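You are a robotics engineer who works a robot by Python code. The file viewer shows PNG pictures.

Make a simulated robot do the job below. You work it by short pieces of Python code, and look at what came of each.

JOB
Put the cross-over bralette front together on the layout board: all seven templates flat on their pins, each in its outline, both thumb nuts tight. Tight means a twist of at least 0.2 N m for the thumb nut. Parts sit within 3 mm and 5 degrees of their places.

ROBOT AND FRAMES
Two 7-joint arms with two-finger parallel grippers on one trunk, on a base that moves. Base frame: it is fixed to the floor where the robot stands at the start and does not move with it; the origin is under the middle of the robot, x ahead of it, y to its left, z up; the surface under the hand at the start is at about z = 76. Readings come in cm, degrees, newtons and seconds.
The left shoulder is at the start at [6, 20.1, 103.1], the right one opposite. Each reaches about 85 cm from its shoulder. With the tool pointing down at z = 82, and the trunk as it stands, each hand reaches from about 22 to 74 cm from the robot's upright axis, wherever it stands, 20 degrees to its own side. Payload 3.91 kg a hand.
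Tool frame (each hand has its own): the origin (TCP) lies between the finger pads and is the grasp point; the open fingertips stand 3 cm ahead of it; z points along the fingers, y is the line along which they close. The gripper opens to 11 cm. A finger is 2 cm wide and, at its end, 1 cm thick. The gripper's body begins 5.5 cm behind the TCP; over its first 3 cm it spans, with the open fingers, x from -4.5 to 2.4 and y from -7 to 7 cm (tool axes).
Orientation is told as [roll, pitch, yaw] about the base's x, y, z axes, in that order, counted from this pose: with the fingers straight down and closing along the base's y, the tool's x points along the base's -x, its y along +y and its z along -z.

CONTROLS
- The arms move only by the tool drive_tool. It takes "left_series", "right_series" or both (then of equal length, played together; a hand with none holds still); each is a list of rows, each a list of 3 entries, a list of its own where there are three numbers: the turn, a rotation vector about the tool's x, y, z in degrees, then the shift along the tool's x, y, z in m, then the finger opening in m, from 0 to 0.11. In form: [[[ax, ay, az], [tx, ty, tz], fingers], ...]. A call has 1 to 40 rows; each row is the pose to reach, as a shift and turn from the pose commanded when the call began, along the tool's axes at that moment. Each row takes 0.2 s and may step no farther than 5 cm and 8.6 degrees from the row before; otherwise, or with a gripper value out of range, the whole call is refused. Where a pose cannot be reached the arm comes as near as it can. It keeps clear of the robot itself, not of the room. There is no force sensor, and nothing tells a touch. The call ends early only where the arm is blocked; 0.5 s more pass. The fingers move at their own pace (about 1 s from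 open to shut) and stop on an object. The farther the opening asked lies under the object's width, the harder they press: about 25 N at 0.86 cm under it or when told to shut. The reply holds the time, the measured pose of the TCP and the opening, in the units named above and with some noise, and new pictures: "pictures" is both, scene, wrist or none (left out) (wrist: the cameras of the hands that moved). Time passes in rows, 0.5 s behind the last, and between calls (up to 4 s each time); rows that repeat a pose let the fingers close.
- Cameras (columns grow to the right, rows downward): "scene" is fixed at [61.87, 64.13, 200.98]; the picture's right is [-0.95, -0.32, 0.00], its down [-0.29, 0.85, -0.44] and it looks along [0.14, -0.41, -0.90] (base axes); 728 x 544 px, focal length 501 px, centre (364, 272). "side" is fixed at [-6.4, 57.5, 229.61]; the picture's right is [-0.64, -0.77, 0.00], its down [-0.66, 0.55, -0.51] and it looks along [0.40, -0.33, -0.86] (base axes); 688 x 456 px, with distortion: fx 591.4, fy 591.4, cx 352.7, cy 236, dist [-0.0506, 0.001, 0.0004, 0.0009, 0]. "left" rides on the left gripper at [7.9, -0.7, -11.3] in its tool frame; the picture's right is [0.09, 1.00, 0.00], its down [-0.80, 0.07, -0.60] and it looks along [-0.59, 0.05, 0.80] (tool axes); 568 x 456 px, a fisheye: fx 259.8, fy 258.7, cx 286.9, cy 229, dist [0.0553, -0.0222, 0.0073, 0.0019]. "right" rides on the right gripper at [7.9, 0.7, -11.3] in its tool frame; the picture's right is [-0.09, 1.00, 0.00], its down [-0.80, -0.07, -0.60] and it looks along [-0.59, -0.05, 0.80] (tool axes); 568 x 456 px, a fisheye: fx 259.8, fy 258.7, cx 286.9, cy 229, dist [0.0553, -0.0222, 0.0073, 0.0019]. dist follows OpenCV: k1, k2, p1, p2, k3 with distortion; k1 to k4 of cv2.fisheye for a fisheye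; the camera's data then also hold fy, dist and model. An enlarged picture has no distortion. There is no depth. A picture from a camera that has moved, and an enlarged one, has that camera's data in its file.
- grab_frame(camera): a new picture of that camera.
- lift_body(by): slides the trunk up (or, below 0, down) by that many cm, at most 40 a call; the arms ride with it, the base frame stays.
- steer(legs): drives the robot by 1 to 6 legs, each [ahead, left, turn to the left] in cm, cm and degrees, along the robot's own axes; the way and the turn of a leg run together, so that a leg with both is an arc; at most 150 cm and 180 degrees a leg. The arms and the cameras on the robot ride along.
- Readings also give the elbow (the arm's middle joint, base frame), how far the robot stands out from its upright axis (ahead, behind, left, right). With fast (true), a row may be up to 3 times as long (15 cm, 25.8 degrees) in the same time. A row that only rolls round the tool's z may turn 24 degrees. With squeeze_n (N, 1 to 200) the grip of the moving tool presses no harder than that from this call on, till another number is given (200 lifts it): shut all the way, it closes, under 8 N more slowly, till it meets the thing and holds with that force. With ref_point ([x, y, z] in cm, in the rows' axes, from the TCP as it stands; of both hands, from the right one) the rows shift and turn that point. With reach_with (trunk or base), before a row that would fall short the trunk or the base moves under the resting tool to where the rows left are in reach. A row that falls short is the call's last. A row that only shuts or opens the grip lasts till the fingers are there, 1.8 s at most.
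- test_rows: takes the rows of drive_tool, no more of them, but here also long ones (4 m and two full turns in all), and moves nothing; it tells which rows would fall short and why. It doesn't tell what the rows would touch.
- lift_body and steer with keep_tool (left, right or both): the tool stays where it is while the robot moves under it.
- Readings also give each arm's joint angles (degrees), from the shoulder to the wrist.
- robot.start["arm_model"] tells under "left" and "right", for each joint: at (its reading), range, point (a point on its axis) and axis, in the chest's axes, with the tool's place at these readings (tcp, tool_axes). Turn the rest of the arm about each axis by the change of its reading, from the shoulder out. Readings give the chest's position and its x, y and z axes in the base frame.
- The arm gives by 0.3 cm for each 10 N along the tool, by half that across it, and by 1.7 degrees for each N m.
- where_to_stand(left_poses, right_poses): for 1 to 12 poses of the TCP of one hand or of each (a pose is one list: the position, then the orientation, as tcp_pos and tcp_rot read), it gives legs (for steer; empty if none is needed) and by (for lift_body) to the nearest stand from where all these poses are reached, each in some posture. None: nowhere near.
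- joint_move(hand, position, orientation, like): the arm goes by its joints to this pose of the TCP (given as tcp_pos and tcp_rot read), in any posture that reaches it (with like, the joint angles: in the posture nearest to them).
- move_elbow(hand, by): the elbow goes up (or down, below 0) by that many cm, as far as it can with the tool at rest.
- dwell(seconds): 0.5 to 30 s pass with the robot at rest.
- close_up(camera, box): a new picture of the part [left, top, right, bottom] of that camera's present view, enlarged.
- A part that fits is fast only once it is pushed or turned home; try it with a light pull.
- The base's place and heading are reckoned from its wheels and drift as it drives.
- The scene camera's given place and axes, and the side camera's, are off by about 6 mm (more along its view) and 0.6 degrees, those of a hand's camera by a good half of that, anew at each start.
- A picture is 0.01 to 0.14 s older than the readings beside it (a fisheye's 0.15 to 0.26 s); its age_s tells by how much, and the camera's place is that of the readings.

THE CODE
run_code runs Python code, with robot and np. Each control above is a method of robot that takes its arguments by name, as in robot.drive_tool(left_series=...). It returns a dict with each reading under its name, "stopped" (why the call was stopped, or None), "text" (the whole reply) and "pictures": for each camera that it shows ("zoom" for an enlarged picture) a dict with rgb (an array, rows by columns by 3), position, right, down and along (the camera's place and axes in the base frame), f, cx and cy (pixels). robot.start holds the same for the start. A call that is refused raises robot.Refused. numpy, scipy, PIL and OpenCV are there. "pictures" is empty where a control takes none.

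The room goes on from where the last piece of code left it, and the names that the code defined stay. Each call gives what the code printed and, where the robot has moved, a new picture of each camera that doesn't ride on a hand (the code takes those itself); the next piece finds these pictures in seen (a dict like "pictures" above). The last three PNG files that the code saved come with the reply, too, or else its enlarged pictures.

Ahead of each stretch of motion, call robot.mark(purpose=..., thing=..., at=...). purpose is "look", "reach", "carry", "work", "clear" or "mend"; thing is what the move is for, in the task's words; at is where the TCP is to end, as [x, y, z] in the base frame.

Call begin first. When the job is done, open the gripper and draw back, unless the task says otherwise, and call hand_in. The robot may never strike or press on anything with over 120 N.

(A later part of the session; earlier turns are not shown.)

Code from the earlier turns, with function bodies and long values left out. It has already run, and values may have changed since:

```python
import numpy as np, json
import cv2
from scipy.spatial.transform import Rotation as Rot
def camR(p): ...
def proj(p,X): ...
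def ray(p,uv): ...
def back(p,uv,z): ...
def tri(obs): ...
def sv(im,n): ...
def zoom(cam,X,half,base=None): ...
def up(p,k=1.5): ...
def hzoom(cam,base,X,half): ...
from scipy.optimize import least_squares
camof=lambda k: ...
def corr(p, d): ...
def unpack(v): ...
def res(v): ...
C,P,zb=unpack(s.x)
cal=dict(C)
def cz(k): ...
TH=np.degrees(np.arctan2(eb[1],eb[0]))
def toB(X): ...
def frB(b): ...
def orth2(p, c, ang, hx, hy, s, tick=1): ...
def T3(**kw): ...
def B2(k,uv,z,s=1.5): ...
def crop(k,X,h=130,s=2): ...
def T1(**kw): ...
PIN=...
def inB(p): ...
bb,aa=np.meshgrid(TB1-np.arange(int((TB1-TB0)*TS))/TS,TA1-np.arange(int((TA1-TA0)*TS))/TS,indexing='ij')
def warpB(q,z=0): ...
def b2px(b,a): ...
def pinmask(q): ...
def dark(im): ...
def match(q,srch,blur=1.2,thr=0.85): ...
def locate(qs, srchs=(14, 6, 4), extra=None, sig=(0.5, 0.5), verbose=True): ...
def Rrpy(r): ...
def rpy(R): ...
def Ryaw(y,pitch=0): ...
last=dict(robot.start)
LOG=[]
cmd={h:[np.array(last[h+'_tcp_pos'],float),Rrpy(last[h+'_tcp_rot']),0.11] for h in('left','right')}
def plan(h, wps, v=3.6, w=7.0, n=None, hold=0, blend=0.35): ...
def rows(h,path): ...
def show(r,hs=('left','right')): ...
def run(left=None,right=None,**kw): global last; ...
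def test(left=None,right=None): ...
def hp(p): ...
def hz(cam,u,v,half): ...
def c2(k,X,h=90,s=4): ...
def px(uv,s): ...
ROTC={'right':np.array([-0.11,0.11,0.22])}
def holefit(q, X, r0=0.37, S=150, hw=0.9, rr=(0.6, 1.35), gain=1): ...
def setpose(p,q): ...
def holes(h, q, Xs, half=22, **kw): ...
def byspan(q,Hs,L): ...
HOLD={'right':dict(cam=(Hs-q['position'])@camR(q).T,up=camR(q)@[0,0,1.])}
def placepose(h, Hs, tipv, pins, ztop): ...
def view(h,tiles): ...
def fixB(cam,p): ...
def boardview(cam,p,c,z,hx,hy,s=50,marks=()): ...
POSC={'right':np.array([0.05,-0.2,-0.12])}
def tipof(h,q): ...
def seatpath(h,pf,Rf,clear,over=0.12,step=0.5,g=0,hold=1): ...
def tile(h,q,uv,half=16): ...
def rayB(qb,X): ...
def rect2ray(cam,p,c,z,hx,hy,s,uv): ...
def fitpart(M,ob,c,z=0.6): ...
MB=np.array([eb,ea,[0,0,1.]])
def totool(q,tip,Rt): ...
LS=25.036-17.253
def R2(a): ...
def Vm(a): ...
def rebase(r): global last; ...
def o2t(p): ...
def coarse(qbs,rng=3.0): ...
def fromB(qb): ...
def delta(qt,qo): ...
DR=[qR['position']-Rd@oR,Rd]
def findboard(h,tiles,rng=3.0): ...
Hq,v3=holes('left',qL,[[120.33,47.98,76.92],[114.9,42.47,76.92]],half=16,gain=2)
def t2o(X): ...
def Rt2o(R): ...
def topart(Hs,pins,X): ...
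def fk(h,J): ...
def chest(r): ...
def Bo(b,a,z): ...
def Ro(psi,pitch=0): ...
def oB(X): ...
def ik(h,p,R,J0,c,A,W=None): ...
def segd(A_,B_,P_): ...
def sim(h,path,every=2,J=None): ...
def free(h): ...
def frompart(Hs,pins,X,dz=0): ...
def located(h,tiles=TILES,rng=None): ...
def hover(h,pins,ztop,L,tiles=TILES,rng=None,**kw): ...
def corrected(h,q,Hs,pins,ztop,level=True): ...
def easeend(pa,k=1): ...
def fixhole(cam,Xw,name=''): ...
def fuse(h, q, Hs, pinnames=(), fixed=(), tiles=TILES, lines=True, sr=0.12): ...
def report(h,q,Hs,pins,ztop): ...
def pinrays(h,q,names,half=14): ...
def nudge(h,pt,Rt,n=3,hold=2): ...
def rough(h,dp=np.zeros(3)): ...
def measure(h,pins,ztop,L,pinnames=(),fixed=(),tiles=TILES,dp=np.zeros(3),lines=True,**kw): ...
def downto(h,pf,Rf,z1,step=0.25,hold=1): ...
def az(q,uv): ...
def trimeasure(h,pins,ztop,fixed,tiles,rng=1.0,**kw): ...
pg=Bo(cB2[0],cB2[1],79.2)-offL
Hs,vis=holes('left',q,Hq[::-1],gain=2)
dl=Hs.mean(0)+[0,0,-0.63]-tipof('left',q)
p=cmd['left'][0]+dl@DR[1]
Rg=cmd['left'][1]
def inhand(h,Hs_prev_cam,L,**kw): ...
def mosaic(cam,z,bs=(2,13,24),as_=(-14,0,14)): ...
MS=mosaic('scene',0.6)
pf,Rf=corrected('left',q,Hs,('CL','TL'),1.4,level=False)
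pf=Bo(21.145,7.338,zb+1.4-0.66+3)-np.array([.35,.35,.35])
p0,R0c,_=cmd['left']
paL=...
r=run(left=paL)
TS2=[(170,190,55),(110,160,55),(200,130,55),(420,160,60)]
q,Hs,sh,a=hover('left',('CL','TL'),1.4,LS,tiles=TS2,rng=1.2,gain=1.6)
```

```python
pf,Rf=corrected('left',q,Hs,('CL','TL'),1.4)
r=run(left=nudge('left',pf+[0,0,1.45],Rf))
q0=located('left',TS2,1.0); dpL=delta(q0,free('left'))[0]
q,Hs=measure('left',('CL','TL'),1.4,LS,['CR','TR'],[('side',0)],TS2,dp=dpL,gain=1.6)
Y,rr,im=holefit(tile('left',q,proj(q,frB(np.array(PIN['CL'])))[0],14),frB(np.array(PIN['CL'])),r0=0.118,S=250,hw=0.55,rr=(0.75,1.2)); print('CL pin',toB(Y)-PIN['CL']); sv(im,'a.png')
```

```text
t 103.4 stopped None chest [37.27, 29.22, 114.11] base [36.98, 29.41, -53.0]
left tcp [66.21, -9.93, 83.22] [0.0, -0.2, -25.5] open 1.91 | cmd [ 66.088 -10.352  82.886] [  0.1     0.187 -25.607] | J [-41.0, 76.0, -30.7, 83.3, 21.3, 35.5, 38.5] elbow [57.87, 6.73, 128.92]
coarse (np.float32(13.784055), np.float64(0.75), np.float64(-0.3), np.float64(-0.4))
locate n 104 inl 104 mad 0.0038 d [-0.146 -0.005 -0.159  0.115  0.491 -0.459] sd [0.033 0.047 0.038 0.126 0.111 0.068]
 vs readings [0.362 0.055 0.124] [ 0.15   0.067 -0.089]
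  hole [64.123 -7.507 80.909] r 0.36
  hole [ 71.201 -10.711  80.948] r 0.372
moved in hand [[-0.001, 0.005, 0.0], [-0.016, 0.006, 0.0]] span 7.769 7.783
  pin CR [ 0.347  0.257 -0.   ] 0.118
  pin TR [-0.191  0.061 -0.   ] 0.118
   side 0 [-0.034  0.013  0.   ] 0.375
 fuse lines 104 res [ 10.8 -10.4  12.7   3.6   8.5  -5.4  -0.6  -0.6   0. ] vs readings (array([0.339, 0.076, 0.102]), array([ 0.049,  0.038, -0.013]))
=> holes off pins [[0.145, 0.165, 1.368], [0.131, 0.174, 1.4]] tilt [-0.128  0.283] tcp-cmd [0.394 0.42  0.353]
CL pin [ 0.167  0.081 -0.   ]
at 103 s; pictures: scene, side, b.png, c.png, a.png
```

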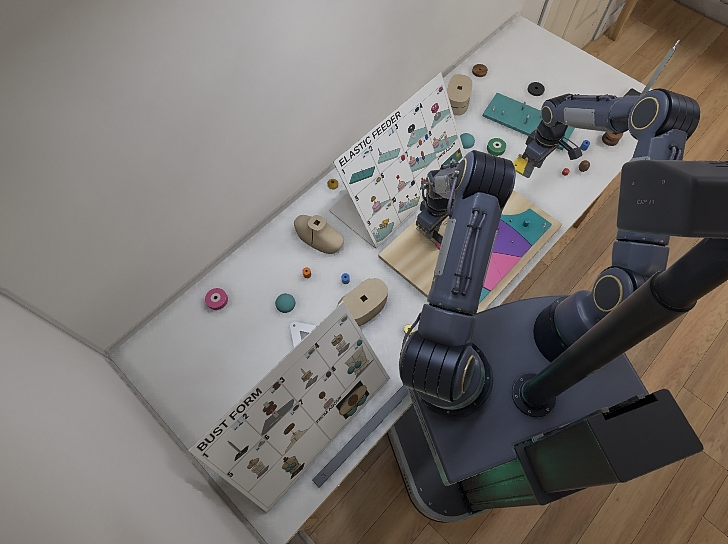

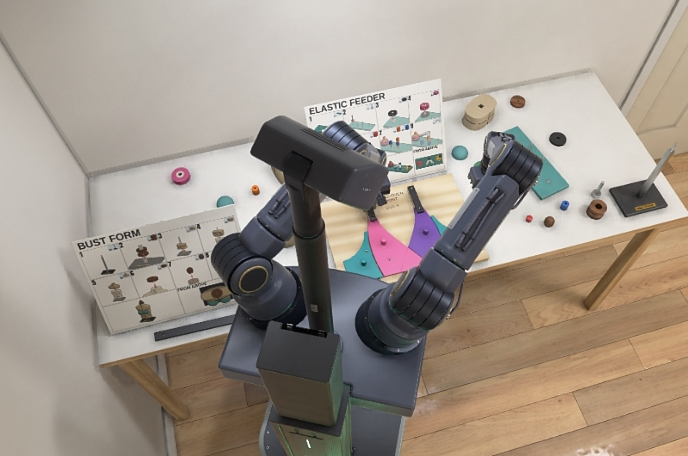

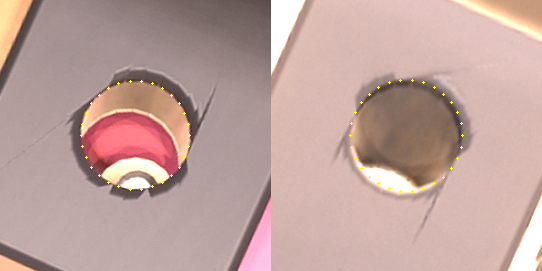

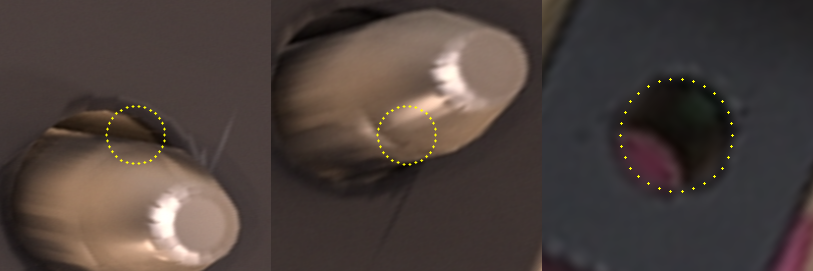

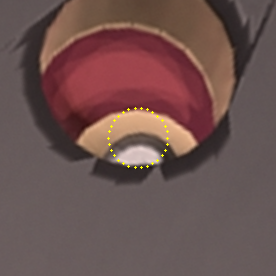

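```python
Hm=Hs-np.array([0.03,0.03,0])@MB
pf,Rf=corrected('left',q,Hm,('CL','TL'),1.4,level=False)
pa=[(pf+[0,0,1.38],Rf,0)]+downto('left',pf,Rf,-0.2,step=0.25)
r=run(left=pa)
q,Hs,sh,a=hover('left',('CL','TL'),1.4,LS,tiles=TS2,rng=1.0,gain=1.6)
```

```text
t 105.5 stopped None chest [37.26, 29.25, 114.12] base [36.99, 29.41, -53.0]
left tcp [66.13, -10.16, 81.77] [0.4, 0.1, -25.5] open 1.91 | cmd [ 65.931 -10.432  81.302] [  0.1     0.187 -25.673] | J [-40.2, 78.1, -30.2, 81.7, 21.4, 35.3, 38.8] elbow [57.72, 6.28, 128.0]
coarse (np.float32(13.648348), np.float64(0.0), np.float64(-0.4), np.float64(-0.4))
locate n 98 inl 98 mad 0.0038 d [-0.096  0.026 -0.041  0.137  0.14   0.08 ] sd [0.029 0.042 0.034 0.12  0.106 0.061]
 vs readings [0.494 0.109 0.047] [0.197 0.076 0.02 ]
  hole [63.959 -7.596 79.56 ] r 0.36
  hole [ 71.176 -10.914  79.543] r 0.371
moved in hand [[-0.001, 0.007, 0.0], [0.127, -0.098, 0.0]] span 7.943349517091941 7.783000000000001
holes off pins [[0.075, 0.0, 0.045], [0.235, -0.036, 0.028]] tilt [-0.003 -0.306] turn 0.26 tcp-cmd [0.414 0.381 0.589]
at 106 s; pictures: scene, side, a.png, b.png
```

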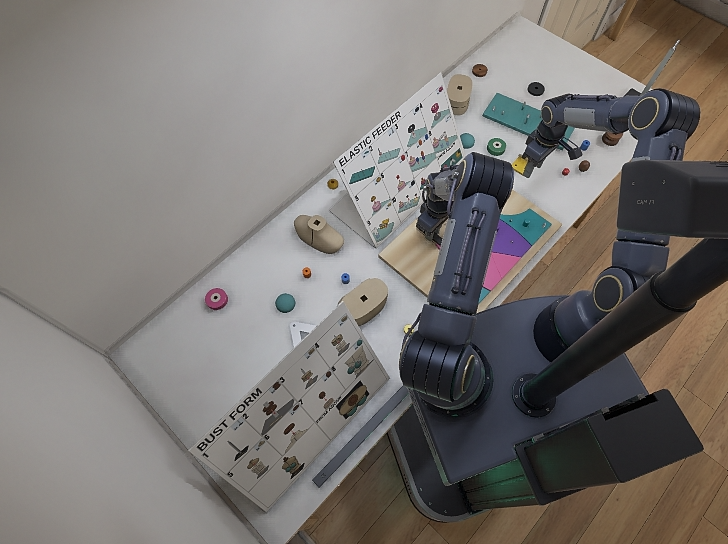

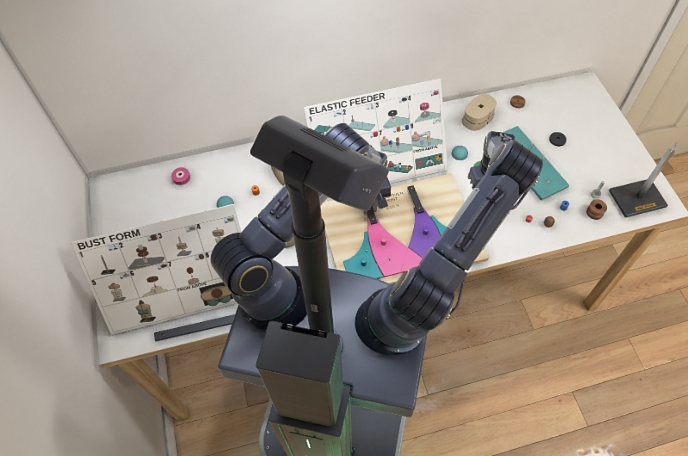

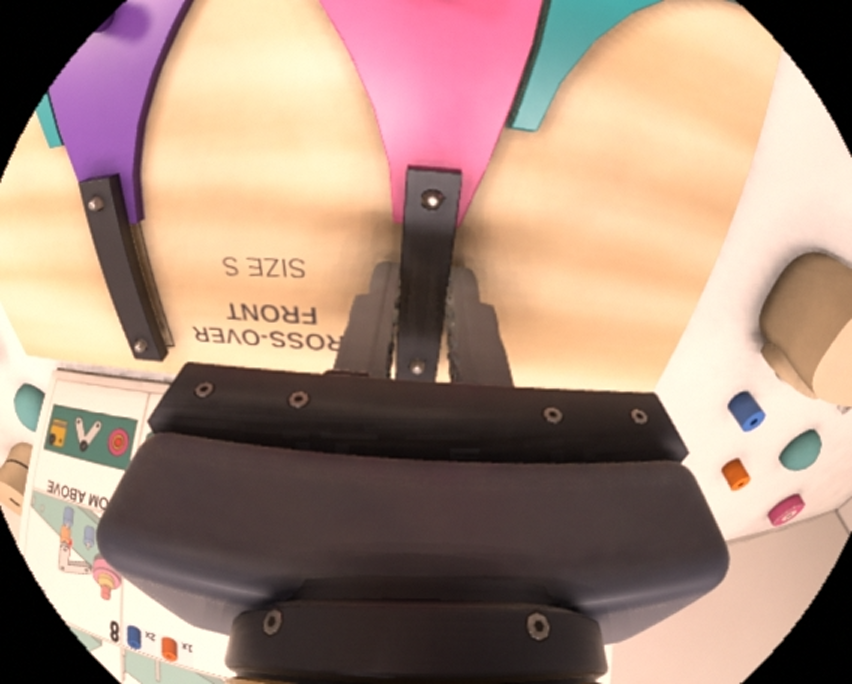

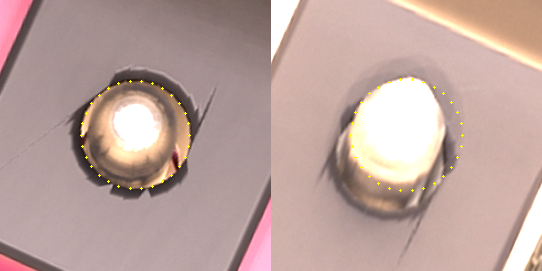

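```python
p0,R0c,_=cmd['left']
robot.mark(purpose='clear',thing='left strap template',at=(p0+[0,0,9]).tolist())
r=run(left=[(p0,R0c,0.034)]+[(p0+[0,0,z],R0c,g) for z,g in [(0.8,.034),(3,.035),(5.8,.037),(8,.039),(9,.04)]])
x0=np.array(last['robot x, y, heading']); print('now',oB([x0[0],x0[1],0]),x0[2]+0.68-TH)
tgt=Bo(-46,14,0)[:2]; turn=TH-0.68-x0[2]
leg=np.linalg.solve(Vm(turn),R2(-x0[2])@(tgt-x0[:2])); print(leg,turn)
ptsR={h:R2(-x0[2])@(cmd[h][0][:2]-x0[:2]) for h in cmd}; ptsR.update(plateL=[15,25],plateR=[15,-25],backL=[-28,22],backR=[-28,-22])
for s_ in np.linspace(0,1,4):
    c=x0[:2]+R2(x0[2])@Vm(turn*s_)@leg*s_; print(round(s_,1),{k:oB(np.r_[c+R2(x0[2]+turn*s_)@np.array(v_),0])[:2].round(0).tolist() for k,v_ in ptsR.items()})
assert last['stopped'] is None
robot.mark(purpose='reach',thing='band template',at=Bo(-2.2,55.2,79).tolist())
r=robot.steer(legs=[[float(leg[0]),float(leg[1]),float(turn)]]); rebase(r)
FL=hp(robot.grab_frame(camera='left')['pictures']['left']); FR=hp(robot.grab_frame(camera='right')['pictures']['right']); sv(np.hstack([up(FL,1.2),up(FR,1.2)]),'a.png')
```

```text
t 107.8 stopped None chest [37.26, 29.23, 114.12] base [36.98, 29.41, -53.0]
left tcp [66.05, -10.12, 90.35] [0.3, 0.3, -25.5] open 3.99 | cmd [ 65.931 -10.432  90.302] [  0.1     0.187 -25.673] | J [-45.8, 67.7, -34.4, 85.4, 20.4, 43.6, 39.2] elbow [56.79, 9.42, 133.78]
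now [-22.07   30.621   0.   ] -27.888556795901494
[-19.41  -22.116] 27.888556795901494
0.0 {'left': [21.0, 7.0], 'right': [12.0, -25.0], 'plateL': [3.0, 46.0], 'plateR': [-21.0, 2.0], 'backL': [-37.0, 63.0], 'backR': [-57.0, 24.0]}
0.3 {'left': [15.0, 10.0], 'right': [12.0, -23.0], 'plateL': [-9.0, 45.0], 'plateR': [-25.0, -2.0], 'backL': [-50.0, 56.0], 'backR': [-64.0, 14.0]}
0.7 {'left': [9.0, 12.0], 'right': [11.0, -21.0], 'plateL': [-20.0, 43.0], 'plateR': [-28.0, -6.0], 'backL': [-63.0, 47.0], 'backR': [-70.0, 4.0]}
1.0 {'left': [3.0, 13.0], 'right': [10.0, -19.0], 'plateL': [-31.0, 39.0], 'plateR': [-31.0, -11.0], 'backL': [-74.0, 36.0], 'backR': [-74.0, -8.0]}
t 110.2 stopped None chest [9.35, 25.05, 113.94] base [9.03, 25.57, -25.5]
left tcp [52.81, 3.24, 90.47] [0.4, 0.2, 1.8] open 3.99 | cmd [53.107  3.597 90.122] [0.1   0.187 1.827] | J [-45.8, 67.7, -34.4, 85.5, 20.4, 43.6, 39.3] elbow [35.54, 16.62, 133.68]
right tcp [44.81, -29.04, 89.22] [0.2, 0.0, -0.8] open 3.99 | cmd [ 45.389 -28.583  88.82 ] [ 0.     0.    -0.611] | J [16.5, 53.2, 1.2, 75.6, -27.1, 48.8, -23.1] elbow [23.02, -19.18, 130.16]
time: 110.2 [-58.5, 0.5] [60.4, 28.7, 29.7, 41.1]
at 110 s; pictures: scene, side, a.png
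```

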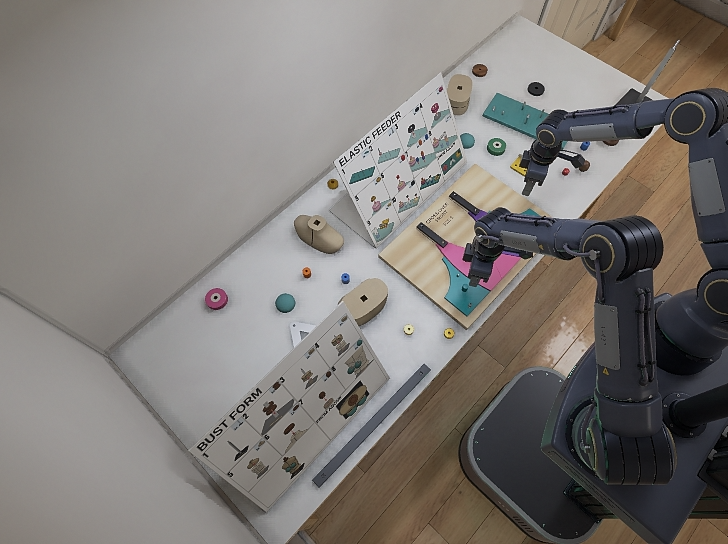

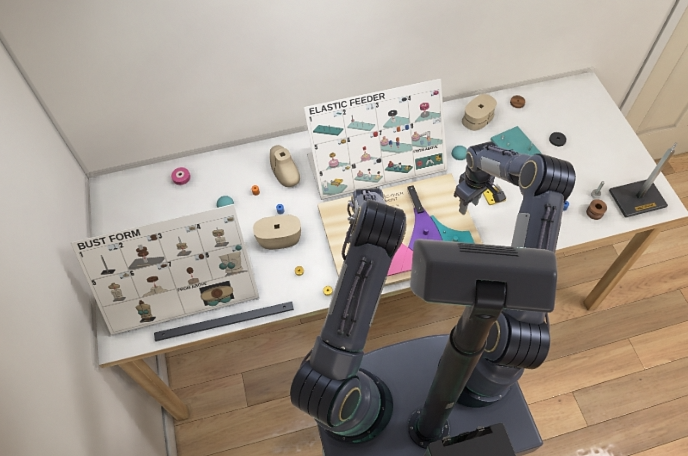

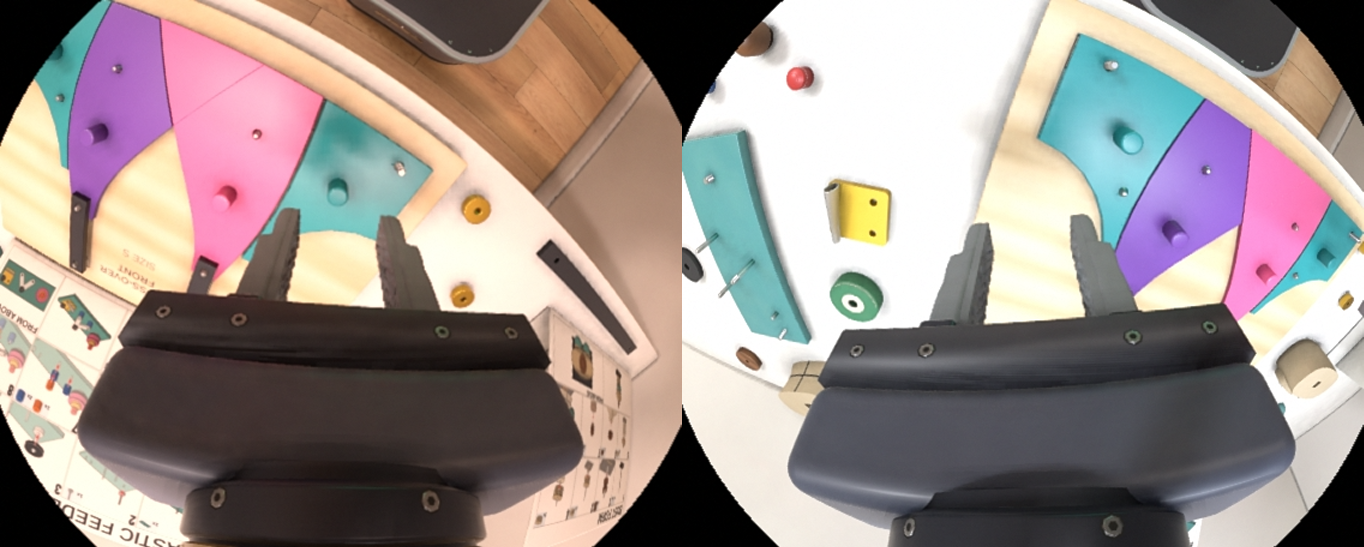

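```python
def fixtri(Xw,r0=0.365,cams=('scene','side'),**kw):
    R_=[];V=[]
    for cam in cams:
        z=zoom(cam,Xw,61 if cam=='scene' else 57); qf=corr(z,cal[cam]); Y,rr,im=holefit(qf,Xw,r0=r0,**kw); d_=Y-qf['position']; R_.append((np.array(qf['position']),d_/np.linalg.norm(d_))); V.append(im); print('  ',cam,toB(Y),round(rr,3))
    A=np.eye(3)*1e-4; b=1e-4*np.array(Xw,float)
    for o,d_ in R_: M_=np.eye(3)-np.outer(d_,d_); A+=M_; b=b+M_@o
    X=np.linalg.solve(A,b); print(' ->',toB(X),[round(float(np.linalg.norm(np.cross(X-o,d_))),3) for o,d_ in R_]); return X,np.hstack(V)
h1=B2('bd_s',(844,107),76.92); h2=B2('bd_s',(217,765),76.92)
h1,v1=fixtri(h1,gain=2); h2,v2=fixtri(h2,gain=2); print(np.linalg.norm(h1-h2)); HB=np.array([h1,h2]); sv(np.hstack([v1,v2]),'a.png')
zS=zoom('scene',frB([0,55,0]),90); zD=zoom('side',frB([0,55,0]),85)
sv(np.vstack([boardview('scene',zS,(1,55),-1.2,7,22,28),boardview('side',zD,(1,55),-1.2,7,22,28)]),'b.png')
NUT={'A':np.array([65.518,19.154,77.35]),'B':np.array([55.22,16.753,77.35])}; V=[]
for n in NUT:
    X,v=fixtri(NUT[n],r0=0.3); NUT[n]=X
    zS=zoom('scene',X,61); zD=zoom('side',X,57); V+= [boardview('scene',zS,toB(X),toB(X)[2],2,2,80),boardview('side',zD,toB(X),toB(X)[2],2,2,80)]
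sv(np.hstack(V),'c.png')
```

```text
scene [-2.211 38.935 -1.196] 0.387
   side [-2.242 38.927 -1.196] 0.378
 -> [-2.208 38.923 -1.259] [0.006, 0.006]
   scene [-1.538 72.803 -1.196] 0.372
   side [-1.575 72.805 -1.196] 0.371
 -> [-1.536 72.813 -1.265] [0.011, 0.011]
33.89632083232152
   scene [ 7.715 32.295 -0.766] 0.317
   side [ 7.789 32.31  -0.766] 0.297
 -> [ 7.7   32.327 -0.623] [0.016, 0.016]
   scene [-0.568 25.824 -0.766] 0.304
   side [-0.609 25.84  -0.766] 0.301
 -> [-0.574 25.823 -0.811] [0.018, 0.018]
at 110 s; pictures: a.png, b.png, c.png
```

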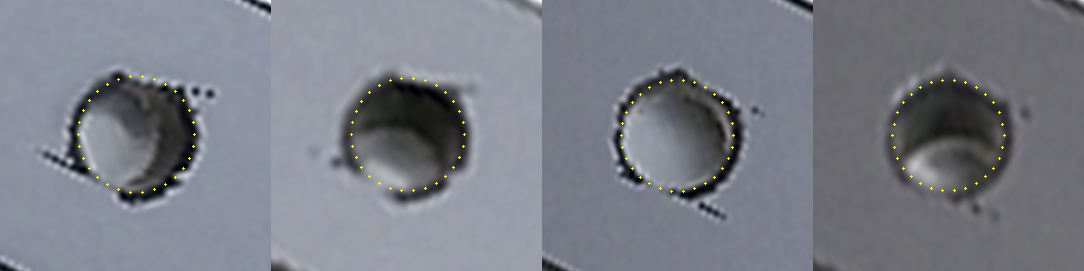

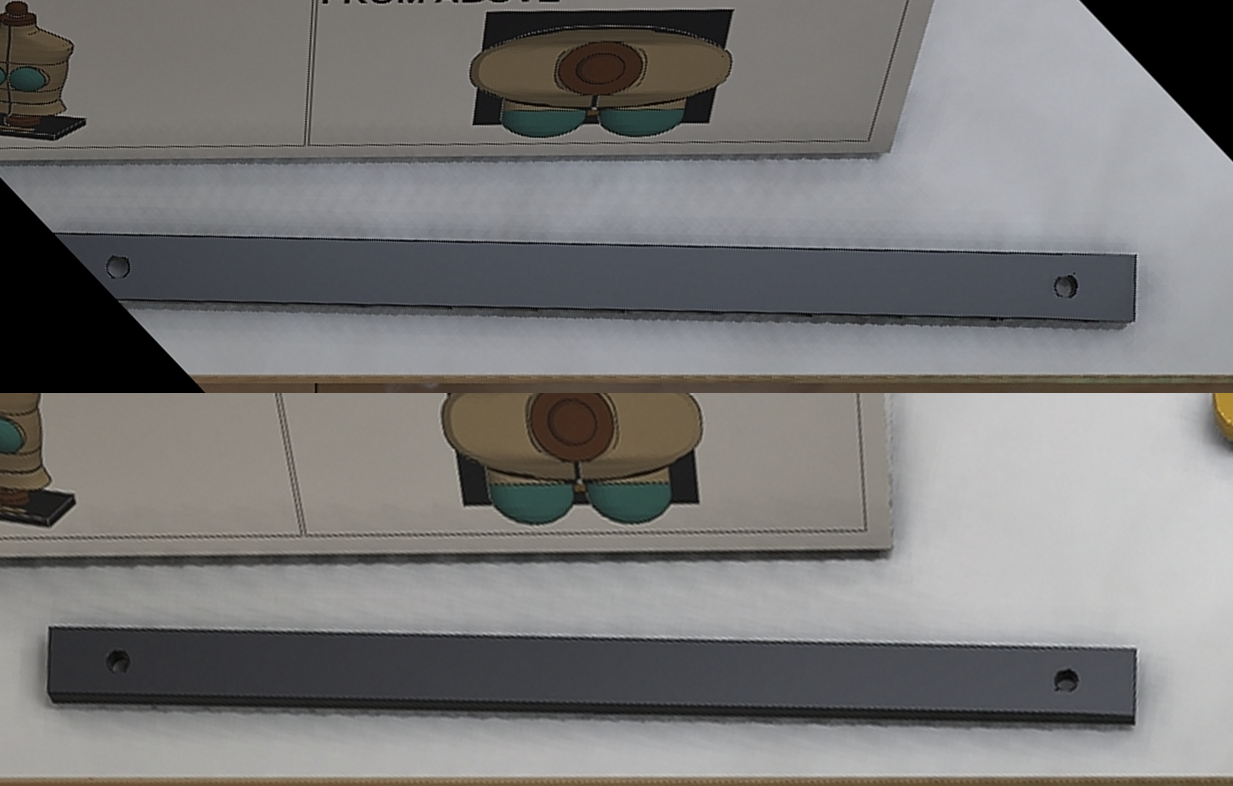

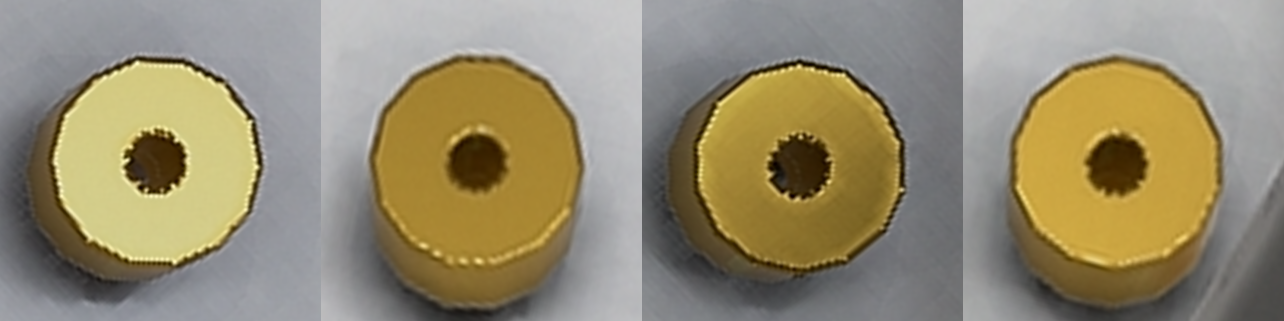

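```python
NUT['A'][2]=NUT['B'][2]=77.35
gL=corr(FL,np.r_[POSC['left'],ROTC['left']]); gR=corr(FR,np.r_[POSC['right'],ROTC['right']])
Pn=lambda n: frB(np.array(PIN[n],float))
prs=[(gL,(402,170),Pn('SL')),(gL,(257,134),Pn('PK')),(gL,(117,69),Pn('PU')),(gL,(477,211),NUT['B']),(gL,(462,298),NUT['A']),(gR,(429,65),Pn('SR')),(gR,(442,192),Pn('WR')),(gR,(525,170),Pn('PU')),(gR,(614,227),Pn('PK'))]
Xo=np.array([back(g,px(uv,1.2),X[2])[0] for g,uv,X in prs]); Xt=np.array([p[2] for p in prs])
s=least_squares(lambda v:((R2(v[2])@Xo[:,:2].T).T+v[:2]-Xt[:,:2]).ravel(),[0,0,0],loss='soft_l1',f_scale=.2); print(s.x,s.fun.reshape(-1,2).round(2).tolist(),DR[0])
DR=[np.r_[s.x[:2],0],Rot.from_euler('z',s.x[2],degrees=True).as_matrix()]
for h in cmd: print(h,oB(cmd[h][0]),oB(last[h+'_tcp_pos']))
print(last['chest axes'],[l[1]['chest axes'] for l in LOG[-1:]])
```

```text
[ 1.068 -0.178  1.046] [[-0.05, -0.1], [-0.01, -0.0], [0.28, 0.19], [0.05, 0.12], [0.06, -0.05], [0.06, -0.18], [-0.07, 0.05], [-0.07, -0.01], [-0.2, -0.01]] [1.09  0.051 0.   ]
left [ 3.396 14.172 90.122] [ 3.282 13.722 90.47 ]
right [ 10.271 -18.199  88.82 ] [  9.945 -18.86   89.22 ]
[[0.9016, -0.4325, -0.0023], [0.4325, 0.9016, 0.0013], [0.0015, -0.0022, 1.0]] [[[0.6045, -0.7966, -0.0025], [0.7966, 0.6045, 0.0012], [0.0006, -0.0027, 1.0]]]
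at 110 s; pictures: none, as the robot has not moved
```

```python
for h in cmd: cmd[h][0]=cmd[h][0]+0.5*(np.array(last[h+'_tcp_pos'])-np.array([.1,.25,.25])-cmd[h][0])
bc=toB(HB.mean(0)); psB=88.86; offL=np.array([.1,.3,.3]); offR=np.array([.3,.1,.4])
pgL=Bo(bc[0],bc[1],79.3)-offL; nb=toB(NUT['B']); pgR=Bo(nb[0],nb[1],79.6)-offR
paL=plan('left',[(pgL+[0,0,8.5]+Bo(-0.5,-4,0)-Bo(0,0,0),Ro(psB),.04),(pgL+[0,0,2.8],Ro(psB),.038)],v=3.4,hold=1)
paR=plan('right',[(Bo(3,8,88.5),Ro(100),.04),(pgR+[0,0,7]+Bo(0,-1,0)-Bo(0,0,0),Ro(146),.04),(pgR+[0,0,2.4],Ro(150),.04)],v=3.4,w=7.3,hold=1)
print(len(paL),len(paR)); JL=sim('left',paL,4); JR=sim('right',paR,4); test(left=paL,right=paR)
print(min(np.linalg.norm(paL[min(i,len(paL)-1)][0]-paR[i][0]) for i in range(len(paR))))
```

```text
17 21
0 [ 3.2 14.6 90.1] J [-45.  67. -34.  87.  21.  43.  39.] e0.00 elb [-17.  18. 134.] up 53.4 fore 34.8 wrist 31.1 hand 25.6
4 [ 1.4 26.6 89.3] J [-37.  60. -39. 100.  25.  34.  40.] e0.00 elb [-16.  24. 136.] up 51.5 fore 25.7 wrist 20.2 hand 16.6
8 [-0.5 39.3 88.4] J [-23.  55. -43. 105.  29.  30.  38.] e0.00 elb [-14.  31. 136.] up 48.0 fore 19.8 wrist 10.7 hand 8.3
12 [-2.2 51.7 86.8] J [ -6.  53. -46. 101.  33.  31.  37.] e0.00 elb [-12.  39. 134.] up 44.0 fore 19.7 wrist 9.6 hand 6.4
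16 [-1.8 55.6 81.8] J [  4.  59. -41.  94.  36.  30.  33.] e0.01 elb [-10.  43. 129.] up 39.0 fore 16.9 wrist 6.9 hand 3.7
0 [  9.9 -18.   88.9] J [ 16.  54.   1.  76. -28.  48. -23.] e0.01 elb [-13. -19. 130.] up 65.6 fore 35.0 wrist 24.6 hand 23.2
4 [ 7.4 -8.3 88.7] J [  8.  53.   5.  87. -36.  44. -33.] e0.00 elb [-13. -16. 132.] up 66.0 fore 37.2 wrist 26.8 hand 23.7
8 [ 4.6  2.  88.6] J [ -0.  56.  10.  92. -43.  43. -42.] e0.00 elb [-12. -12. 132.] up 65.0 fore 39.5 wrist 29.2 hand 25.9
12 [ 2.  12.5 87.9] J [ -9.  62.  15.  91. -49.  46. -55.] e0.00 elb [-10.  -6. 130.] up 62.7 fore 36.8 wrist 31.3 hand 27.7
16 [-0.4 23.  86.4] J [-18.  73.  22.  83. -54.  51. -72.] e0.00 elb [ -9.   0. 127.] up 57.5 fore 28.6 wrist 23.7 hand 17.6
20 [-0.8 25.6 81.6] J [-19.  81.  21.  77. -57.  49. -78.] e0.01 elb [ -8.   3. 122.] up 53.3 fore 25.3 wrist 20.5 hand 14.5
21 every row is in reach
29.968586683611708
at 110 s; pictures: scene, side
```

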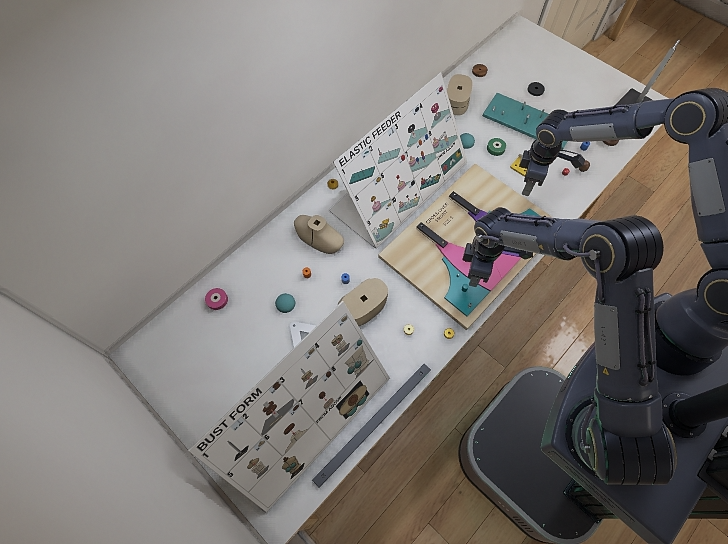

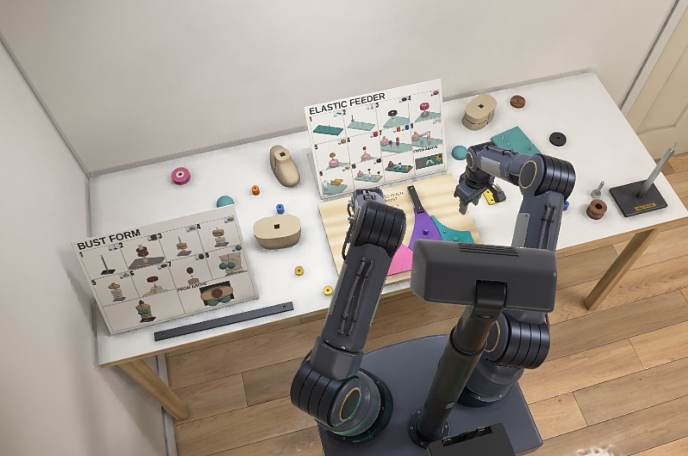

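```python
robot.mark(purpose='reach',thing='band template and thumb nut',at=pgL.tolist())
r=run(left=paL,right=paR); print([l for l in r['text'].split('\n') if 'allow' in l])
qL=free('left'); qR=free('right'); sv(np.hstack([up(qL,1.2),up(qR,1.2)]),'a.png')
print('tips',toB(tipof('left',qL)),toB(tipof('right',qR)))
zl=setpose(hz('left',285,150,110),qL); im1,f1=orth2(inB(zl),[bc[0],bc[1]-3,-1.22],0,4,9,60)
zr=tile('right',qR,proj(qR,NUT['B'])[0],36); Yn,rr,im2=holefit(zr,NUT['B'],r0=1.29,hw=2.2,S=100); Yh,rh,im3=holefit(zr,Yn,r0=0.3,hw=0.8,S=275); print(toB(Yn),rr,toB(Yh),rh,nb)
sv(im1,'b.png'); sv(np.hstack([im2,im3]),'c.png')
```

```text
t 115.2 stopped None chest [9.54, 25.26, 114.07] base [9.04, 25.57, -25.5]
left tcp [66.27, 43.08, 82.3] [0.1, -0.1, 63.2] open 3.86 | cmd [66.187 43.204 81.8  ] [ 0.     0.    63.382] | J [3.6, 58.2, -41.4, 94.7, 34.4, 29.3, 33.7] elbow [52.59, 35.67, 130.39]
right tcp [54.26, 15.54, 82.04] [0.1, 0.0, 124.1] open 3.99 | cmd [54.235 15.723 81.6  ] [  0.      0.    124.522] | J [-19.2, 80.2, 20.9, 77.6, -56.2, 49.0, -77.4] elbow [37.85, -1.39, 122.91]
["left joints allow a turn about the tool's z of: [280.0, -160.0]", "right joints allow a turn about the tool's z of: [320.0, -100.0]"]
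tips [-1.632 55.401  1.161] [-0.522 25.035  1.182]
[-0.508 25.874 -0.766] 1.336235843959098 [-0.592 25.941 -0.766] 0.3070624147545511 [-0.574 25.823 -0.766]
at 115 s; pictures: scene, side, a.png, b.png, c.png
```

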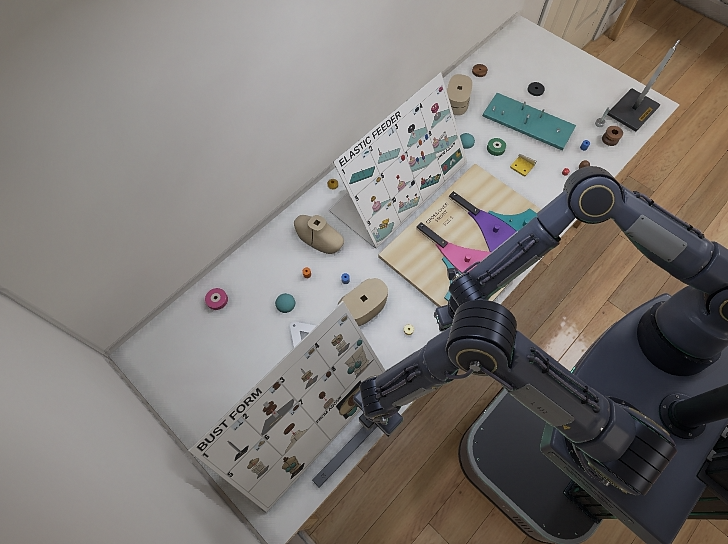

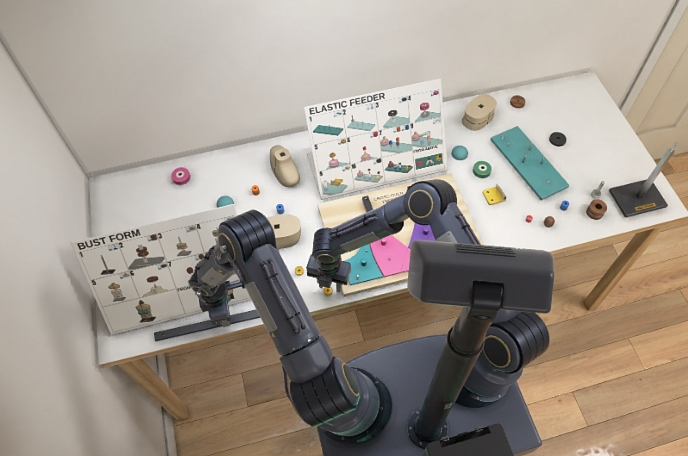

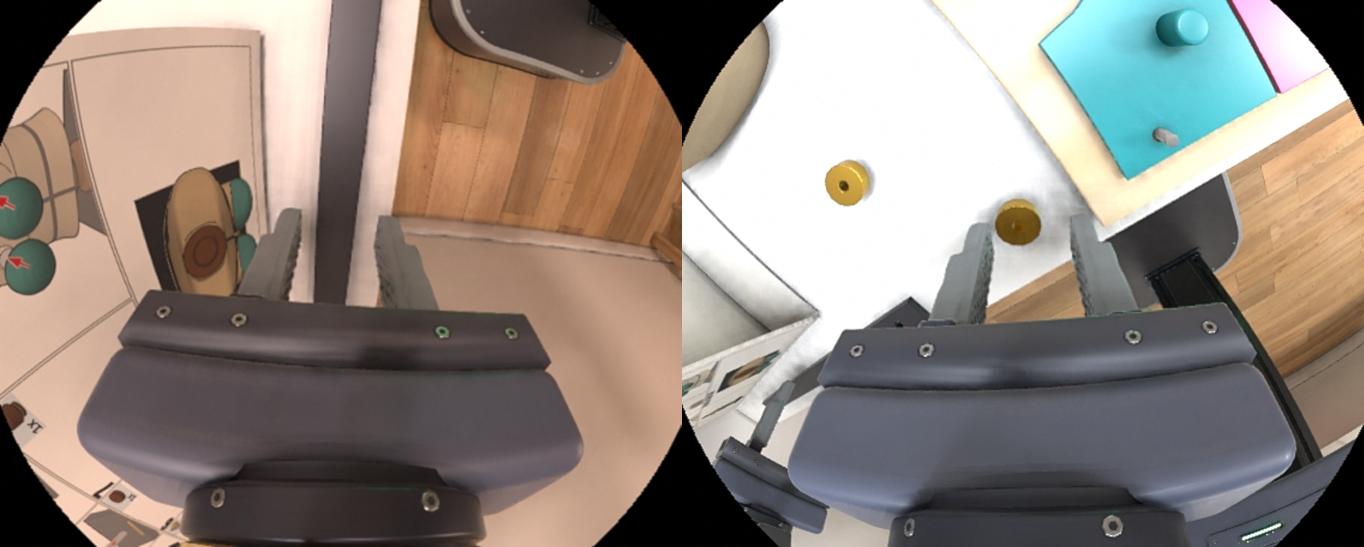

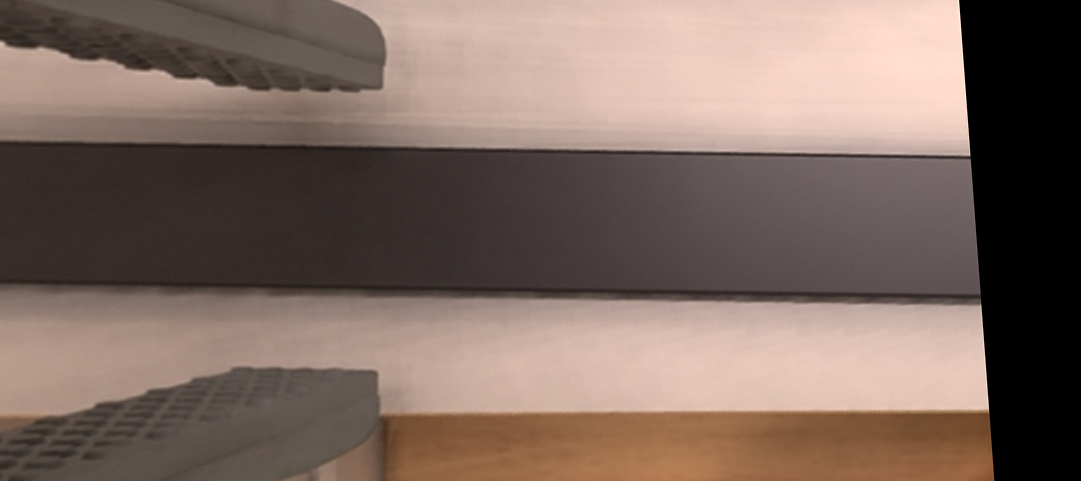

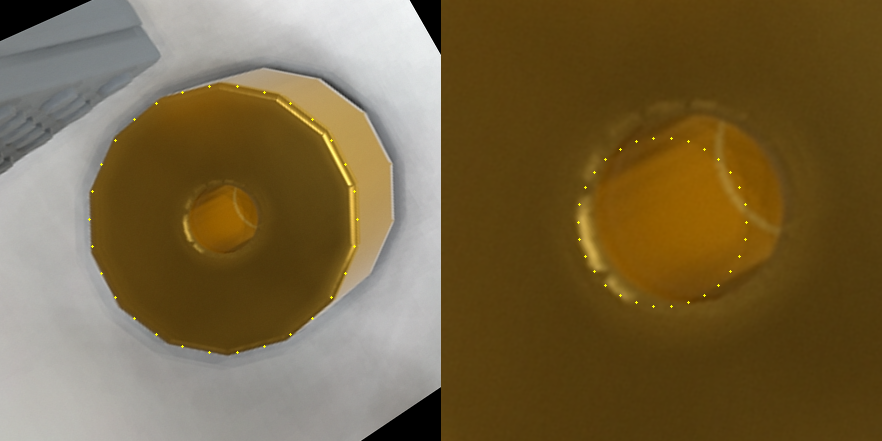

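```python
def landmark(h,q,X,r0,half=20,**kw):
    Y,rr,im=holefit(tile(h,q,proj(q,X)[0],half),X,r0=r0,**kw); d_=Y-q['position']; return camR(q)@d_/np.linalg.norm(d_),rr,im
def pnp(q,pts,sp=0.5,sr=0.15,sg=0.025):
    def rs(dd):
        c=corr(q,dd); return np.r_[np.concatenate([np.cross(X-c['position'],v@camR(c))/sg for X,v in pts]),dd[:3]/sp,dd[3:]/sr]
    s=least_squares(rs,np.zeros(6),loss='soft_l1'); c=corr(q,s.x); print(' pnp',delta(c,q),s.fun[:-6].round(1)); return c
vA,rA,i1=landmark('right',qR,NUT['A'],1.32,30,hw=2.2,S=60); vB,rB,i2=landmark('right',qR,NUT['B'],1.32,36,hw=2.2,S=60); vS,rS,i3=landmark('right',qR,Pn('SL'),0.2,14,hw=0.55,S=240,rr=(.75,1.2))
Kw=frB(np.array([4.06,13.96,2.55])); print(rA,rB,rS); sv(np.hstack([i1[:264,:264],i2[:264,:264],i3[:264,:264]]),'a.png')
qR2=pnp(qR,[(NUT['A'],vA),(NUT['B'],vB),(Pn('SL'),vS)]); print(toB(tipof('right',qR2)))
zc=tile('left',qL,px((262,32),1.2),20); sv(up(zc,1),'b.png')
print(toB(back(qL,px((262,31),1.2),76.5)))
```

```text
1.3422037397749955 1.314735468997981 0.20656513890604764
 pnp (array([-0.227,  0.227, -0.259]), array([-0.104, -0.045, -0.16 ])) [-0.2  0.1 -0.   4.6  2.2 -0.1 -0.6 -4.2  0.7]
[-0.789 25.147  0.907]
[[ 2.937 45.496 -1.616]]
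at 115 s; pictures: a.png, b.png
```

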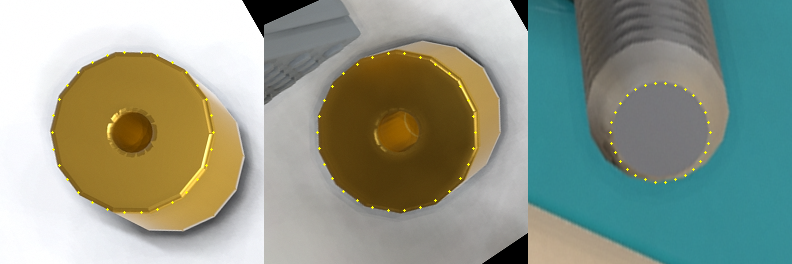

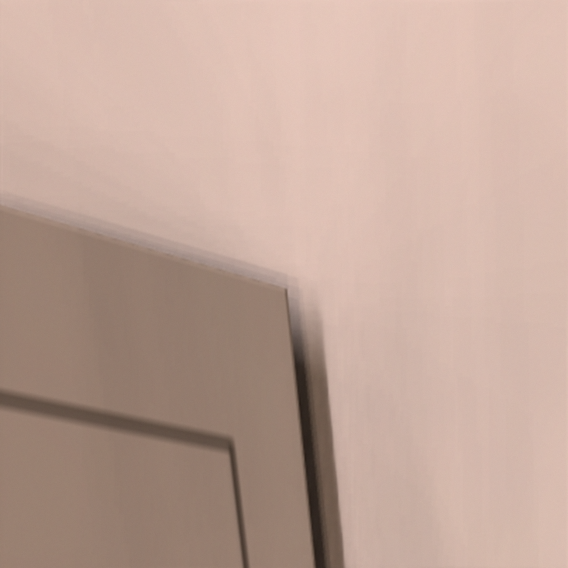

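```python
NUT['A'][2]=NUT['B'][2]=77.32
def dB(db,da,dz): return np.array([db,da,dz],float)@MB@DR[1]
pL=cmd['left'][0]+dB(0.13,0.7,-2.99); RL=Rot.from_euler('z',0.15,degrees=True).as_matrix()@cmd['left'][1]
pR=cmd['right'][0]+dB(0.07,0.81,-2.55); RR=cmd['right'][1]
paL=plan('left',[(pL+[0,0,1.9],RL,.038),(pL,RL,.035)],n=6)+[(pL,RL,0.)]
paR=plan('right',[(pR+[0,0,1.7],RR,.04),(pR,RR,.037)],n=6)+[(pR,RR,0.)]
r=run(left=paL,right=paR)
qL=free('left'); qR=free('right'); sv(np.hstack([up(qL,1.2),up(qR,1.2)]),'a.png')
print('tips',toB(tipof('left',qL)),toB(tipof('right',qR)))
zr=tile('right',qR,proj(qR,tipof('right',qR)+[0,0,.7])[0],42); sv(up(zr,1.5),'b.png'); ZN=zr
vA,rA,i1=landmark('right',qR,NUT['A'],1.32,30,hw=2.2,S=60); vS,rS,i3=landmark('right',qR,Pn('SL'),0.2,14,hw=0.55,S=240,rr=(.75,1.2))
qR2=pnp(qR,[(NUT['A'],vA),(Pn('SL'),vS)]); print(toB(tipof('right',qR2)))
hL,v1=fixtri(HB[1],gain=2); sv(v1,'c.png')
```

```text
t 117.8 stopped None chest [9.55, 25.27, 114.07] base [9.04, 25.57, -25.5]
left tcp [66.6, 43.69, 79.14] [0.3, 0.1, 63.3] open 2.33 | cmd [66.605 43.78  78.81 ] [ 0.     0.    63.532] | J [7.6, 62.2, -39.0, 91.2, 35.3, 27.9, 32.6] elbow [54.48, 36.22, 127.55]
right tcp [54.57, 16.12, 79.5] [-0.3, 0.1, 124.3] open 2.5 | cmd [54.647 16.424 79.05 ] [  0.      0.    124.522] | J [-19.8, 84.2, 19.9, 74.5, -57.0, 47.3, -77.4] elbow [38.08, -0.79, 120.93]
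tips [-1.625 56.142 -1.879] [-0.321 25.844 -1.381]
 pnp (array([-0.406,  0.264, -0.184]), array([-0.151,  0.208, -0.44 ])) [ 0.5  0.2  0.3 -0.4 -0.4  0.3]
[-0.797 25.911 -1.567]
   scene [-1.599 72.802 -1.265] 0.372
   side [-1.607 72.831 -1.265] 0.37
 -> [-1.608 72.814 -1.245] [0.015, 0.015]
at 118 s; pictures: scene, side, a.png, b.png, c.png
```

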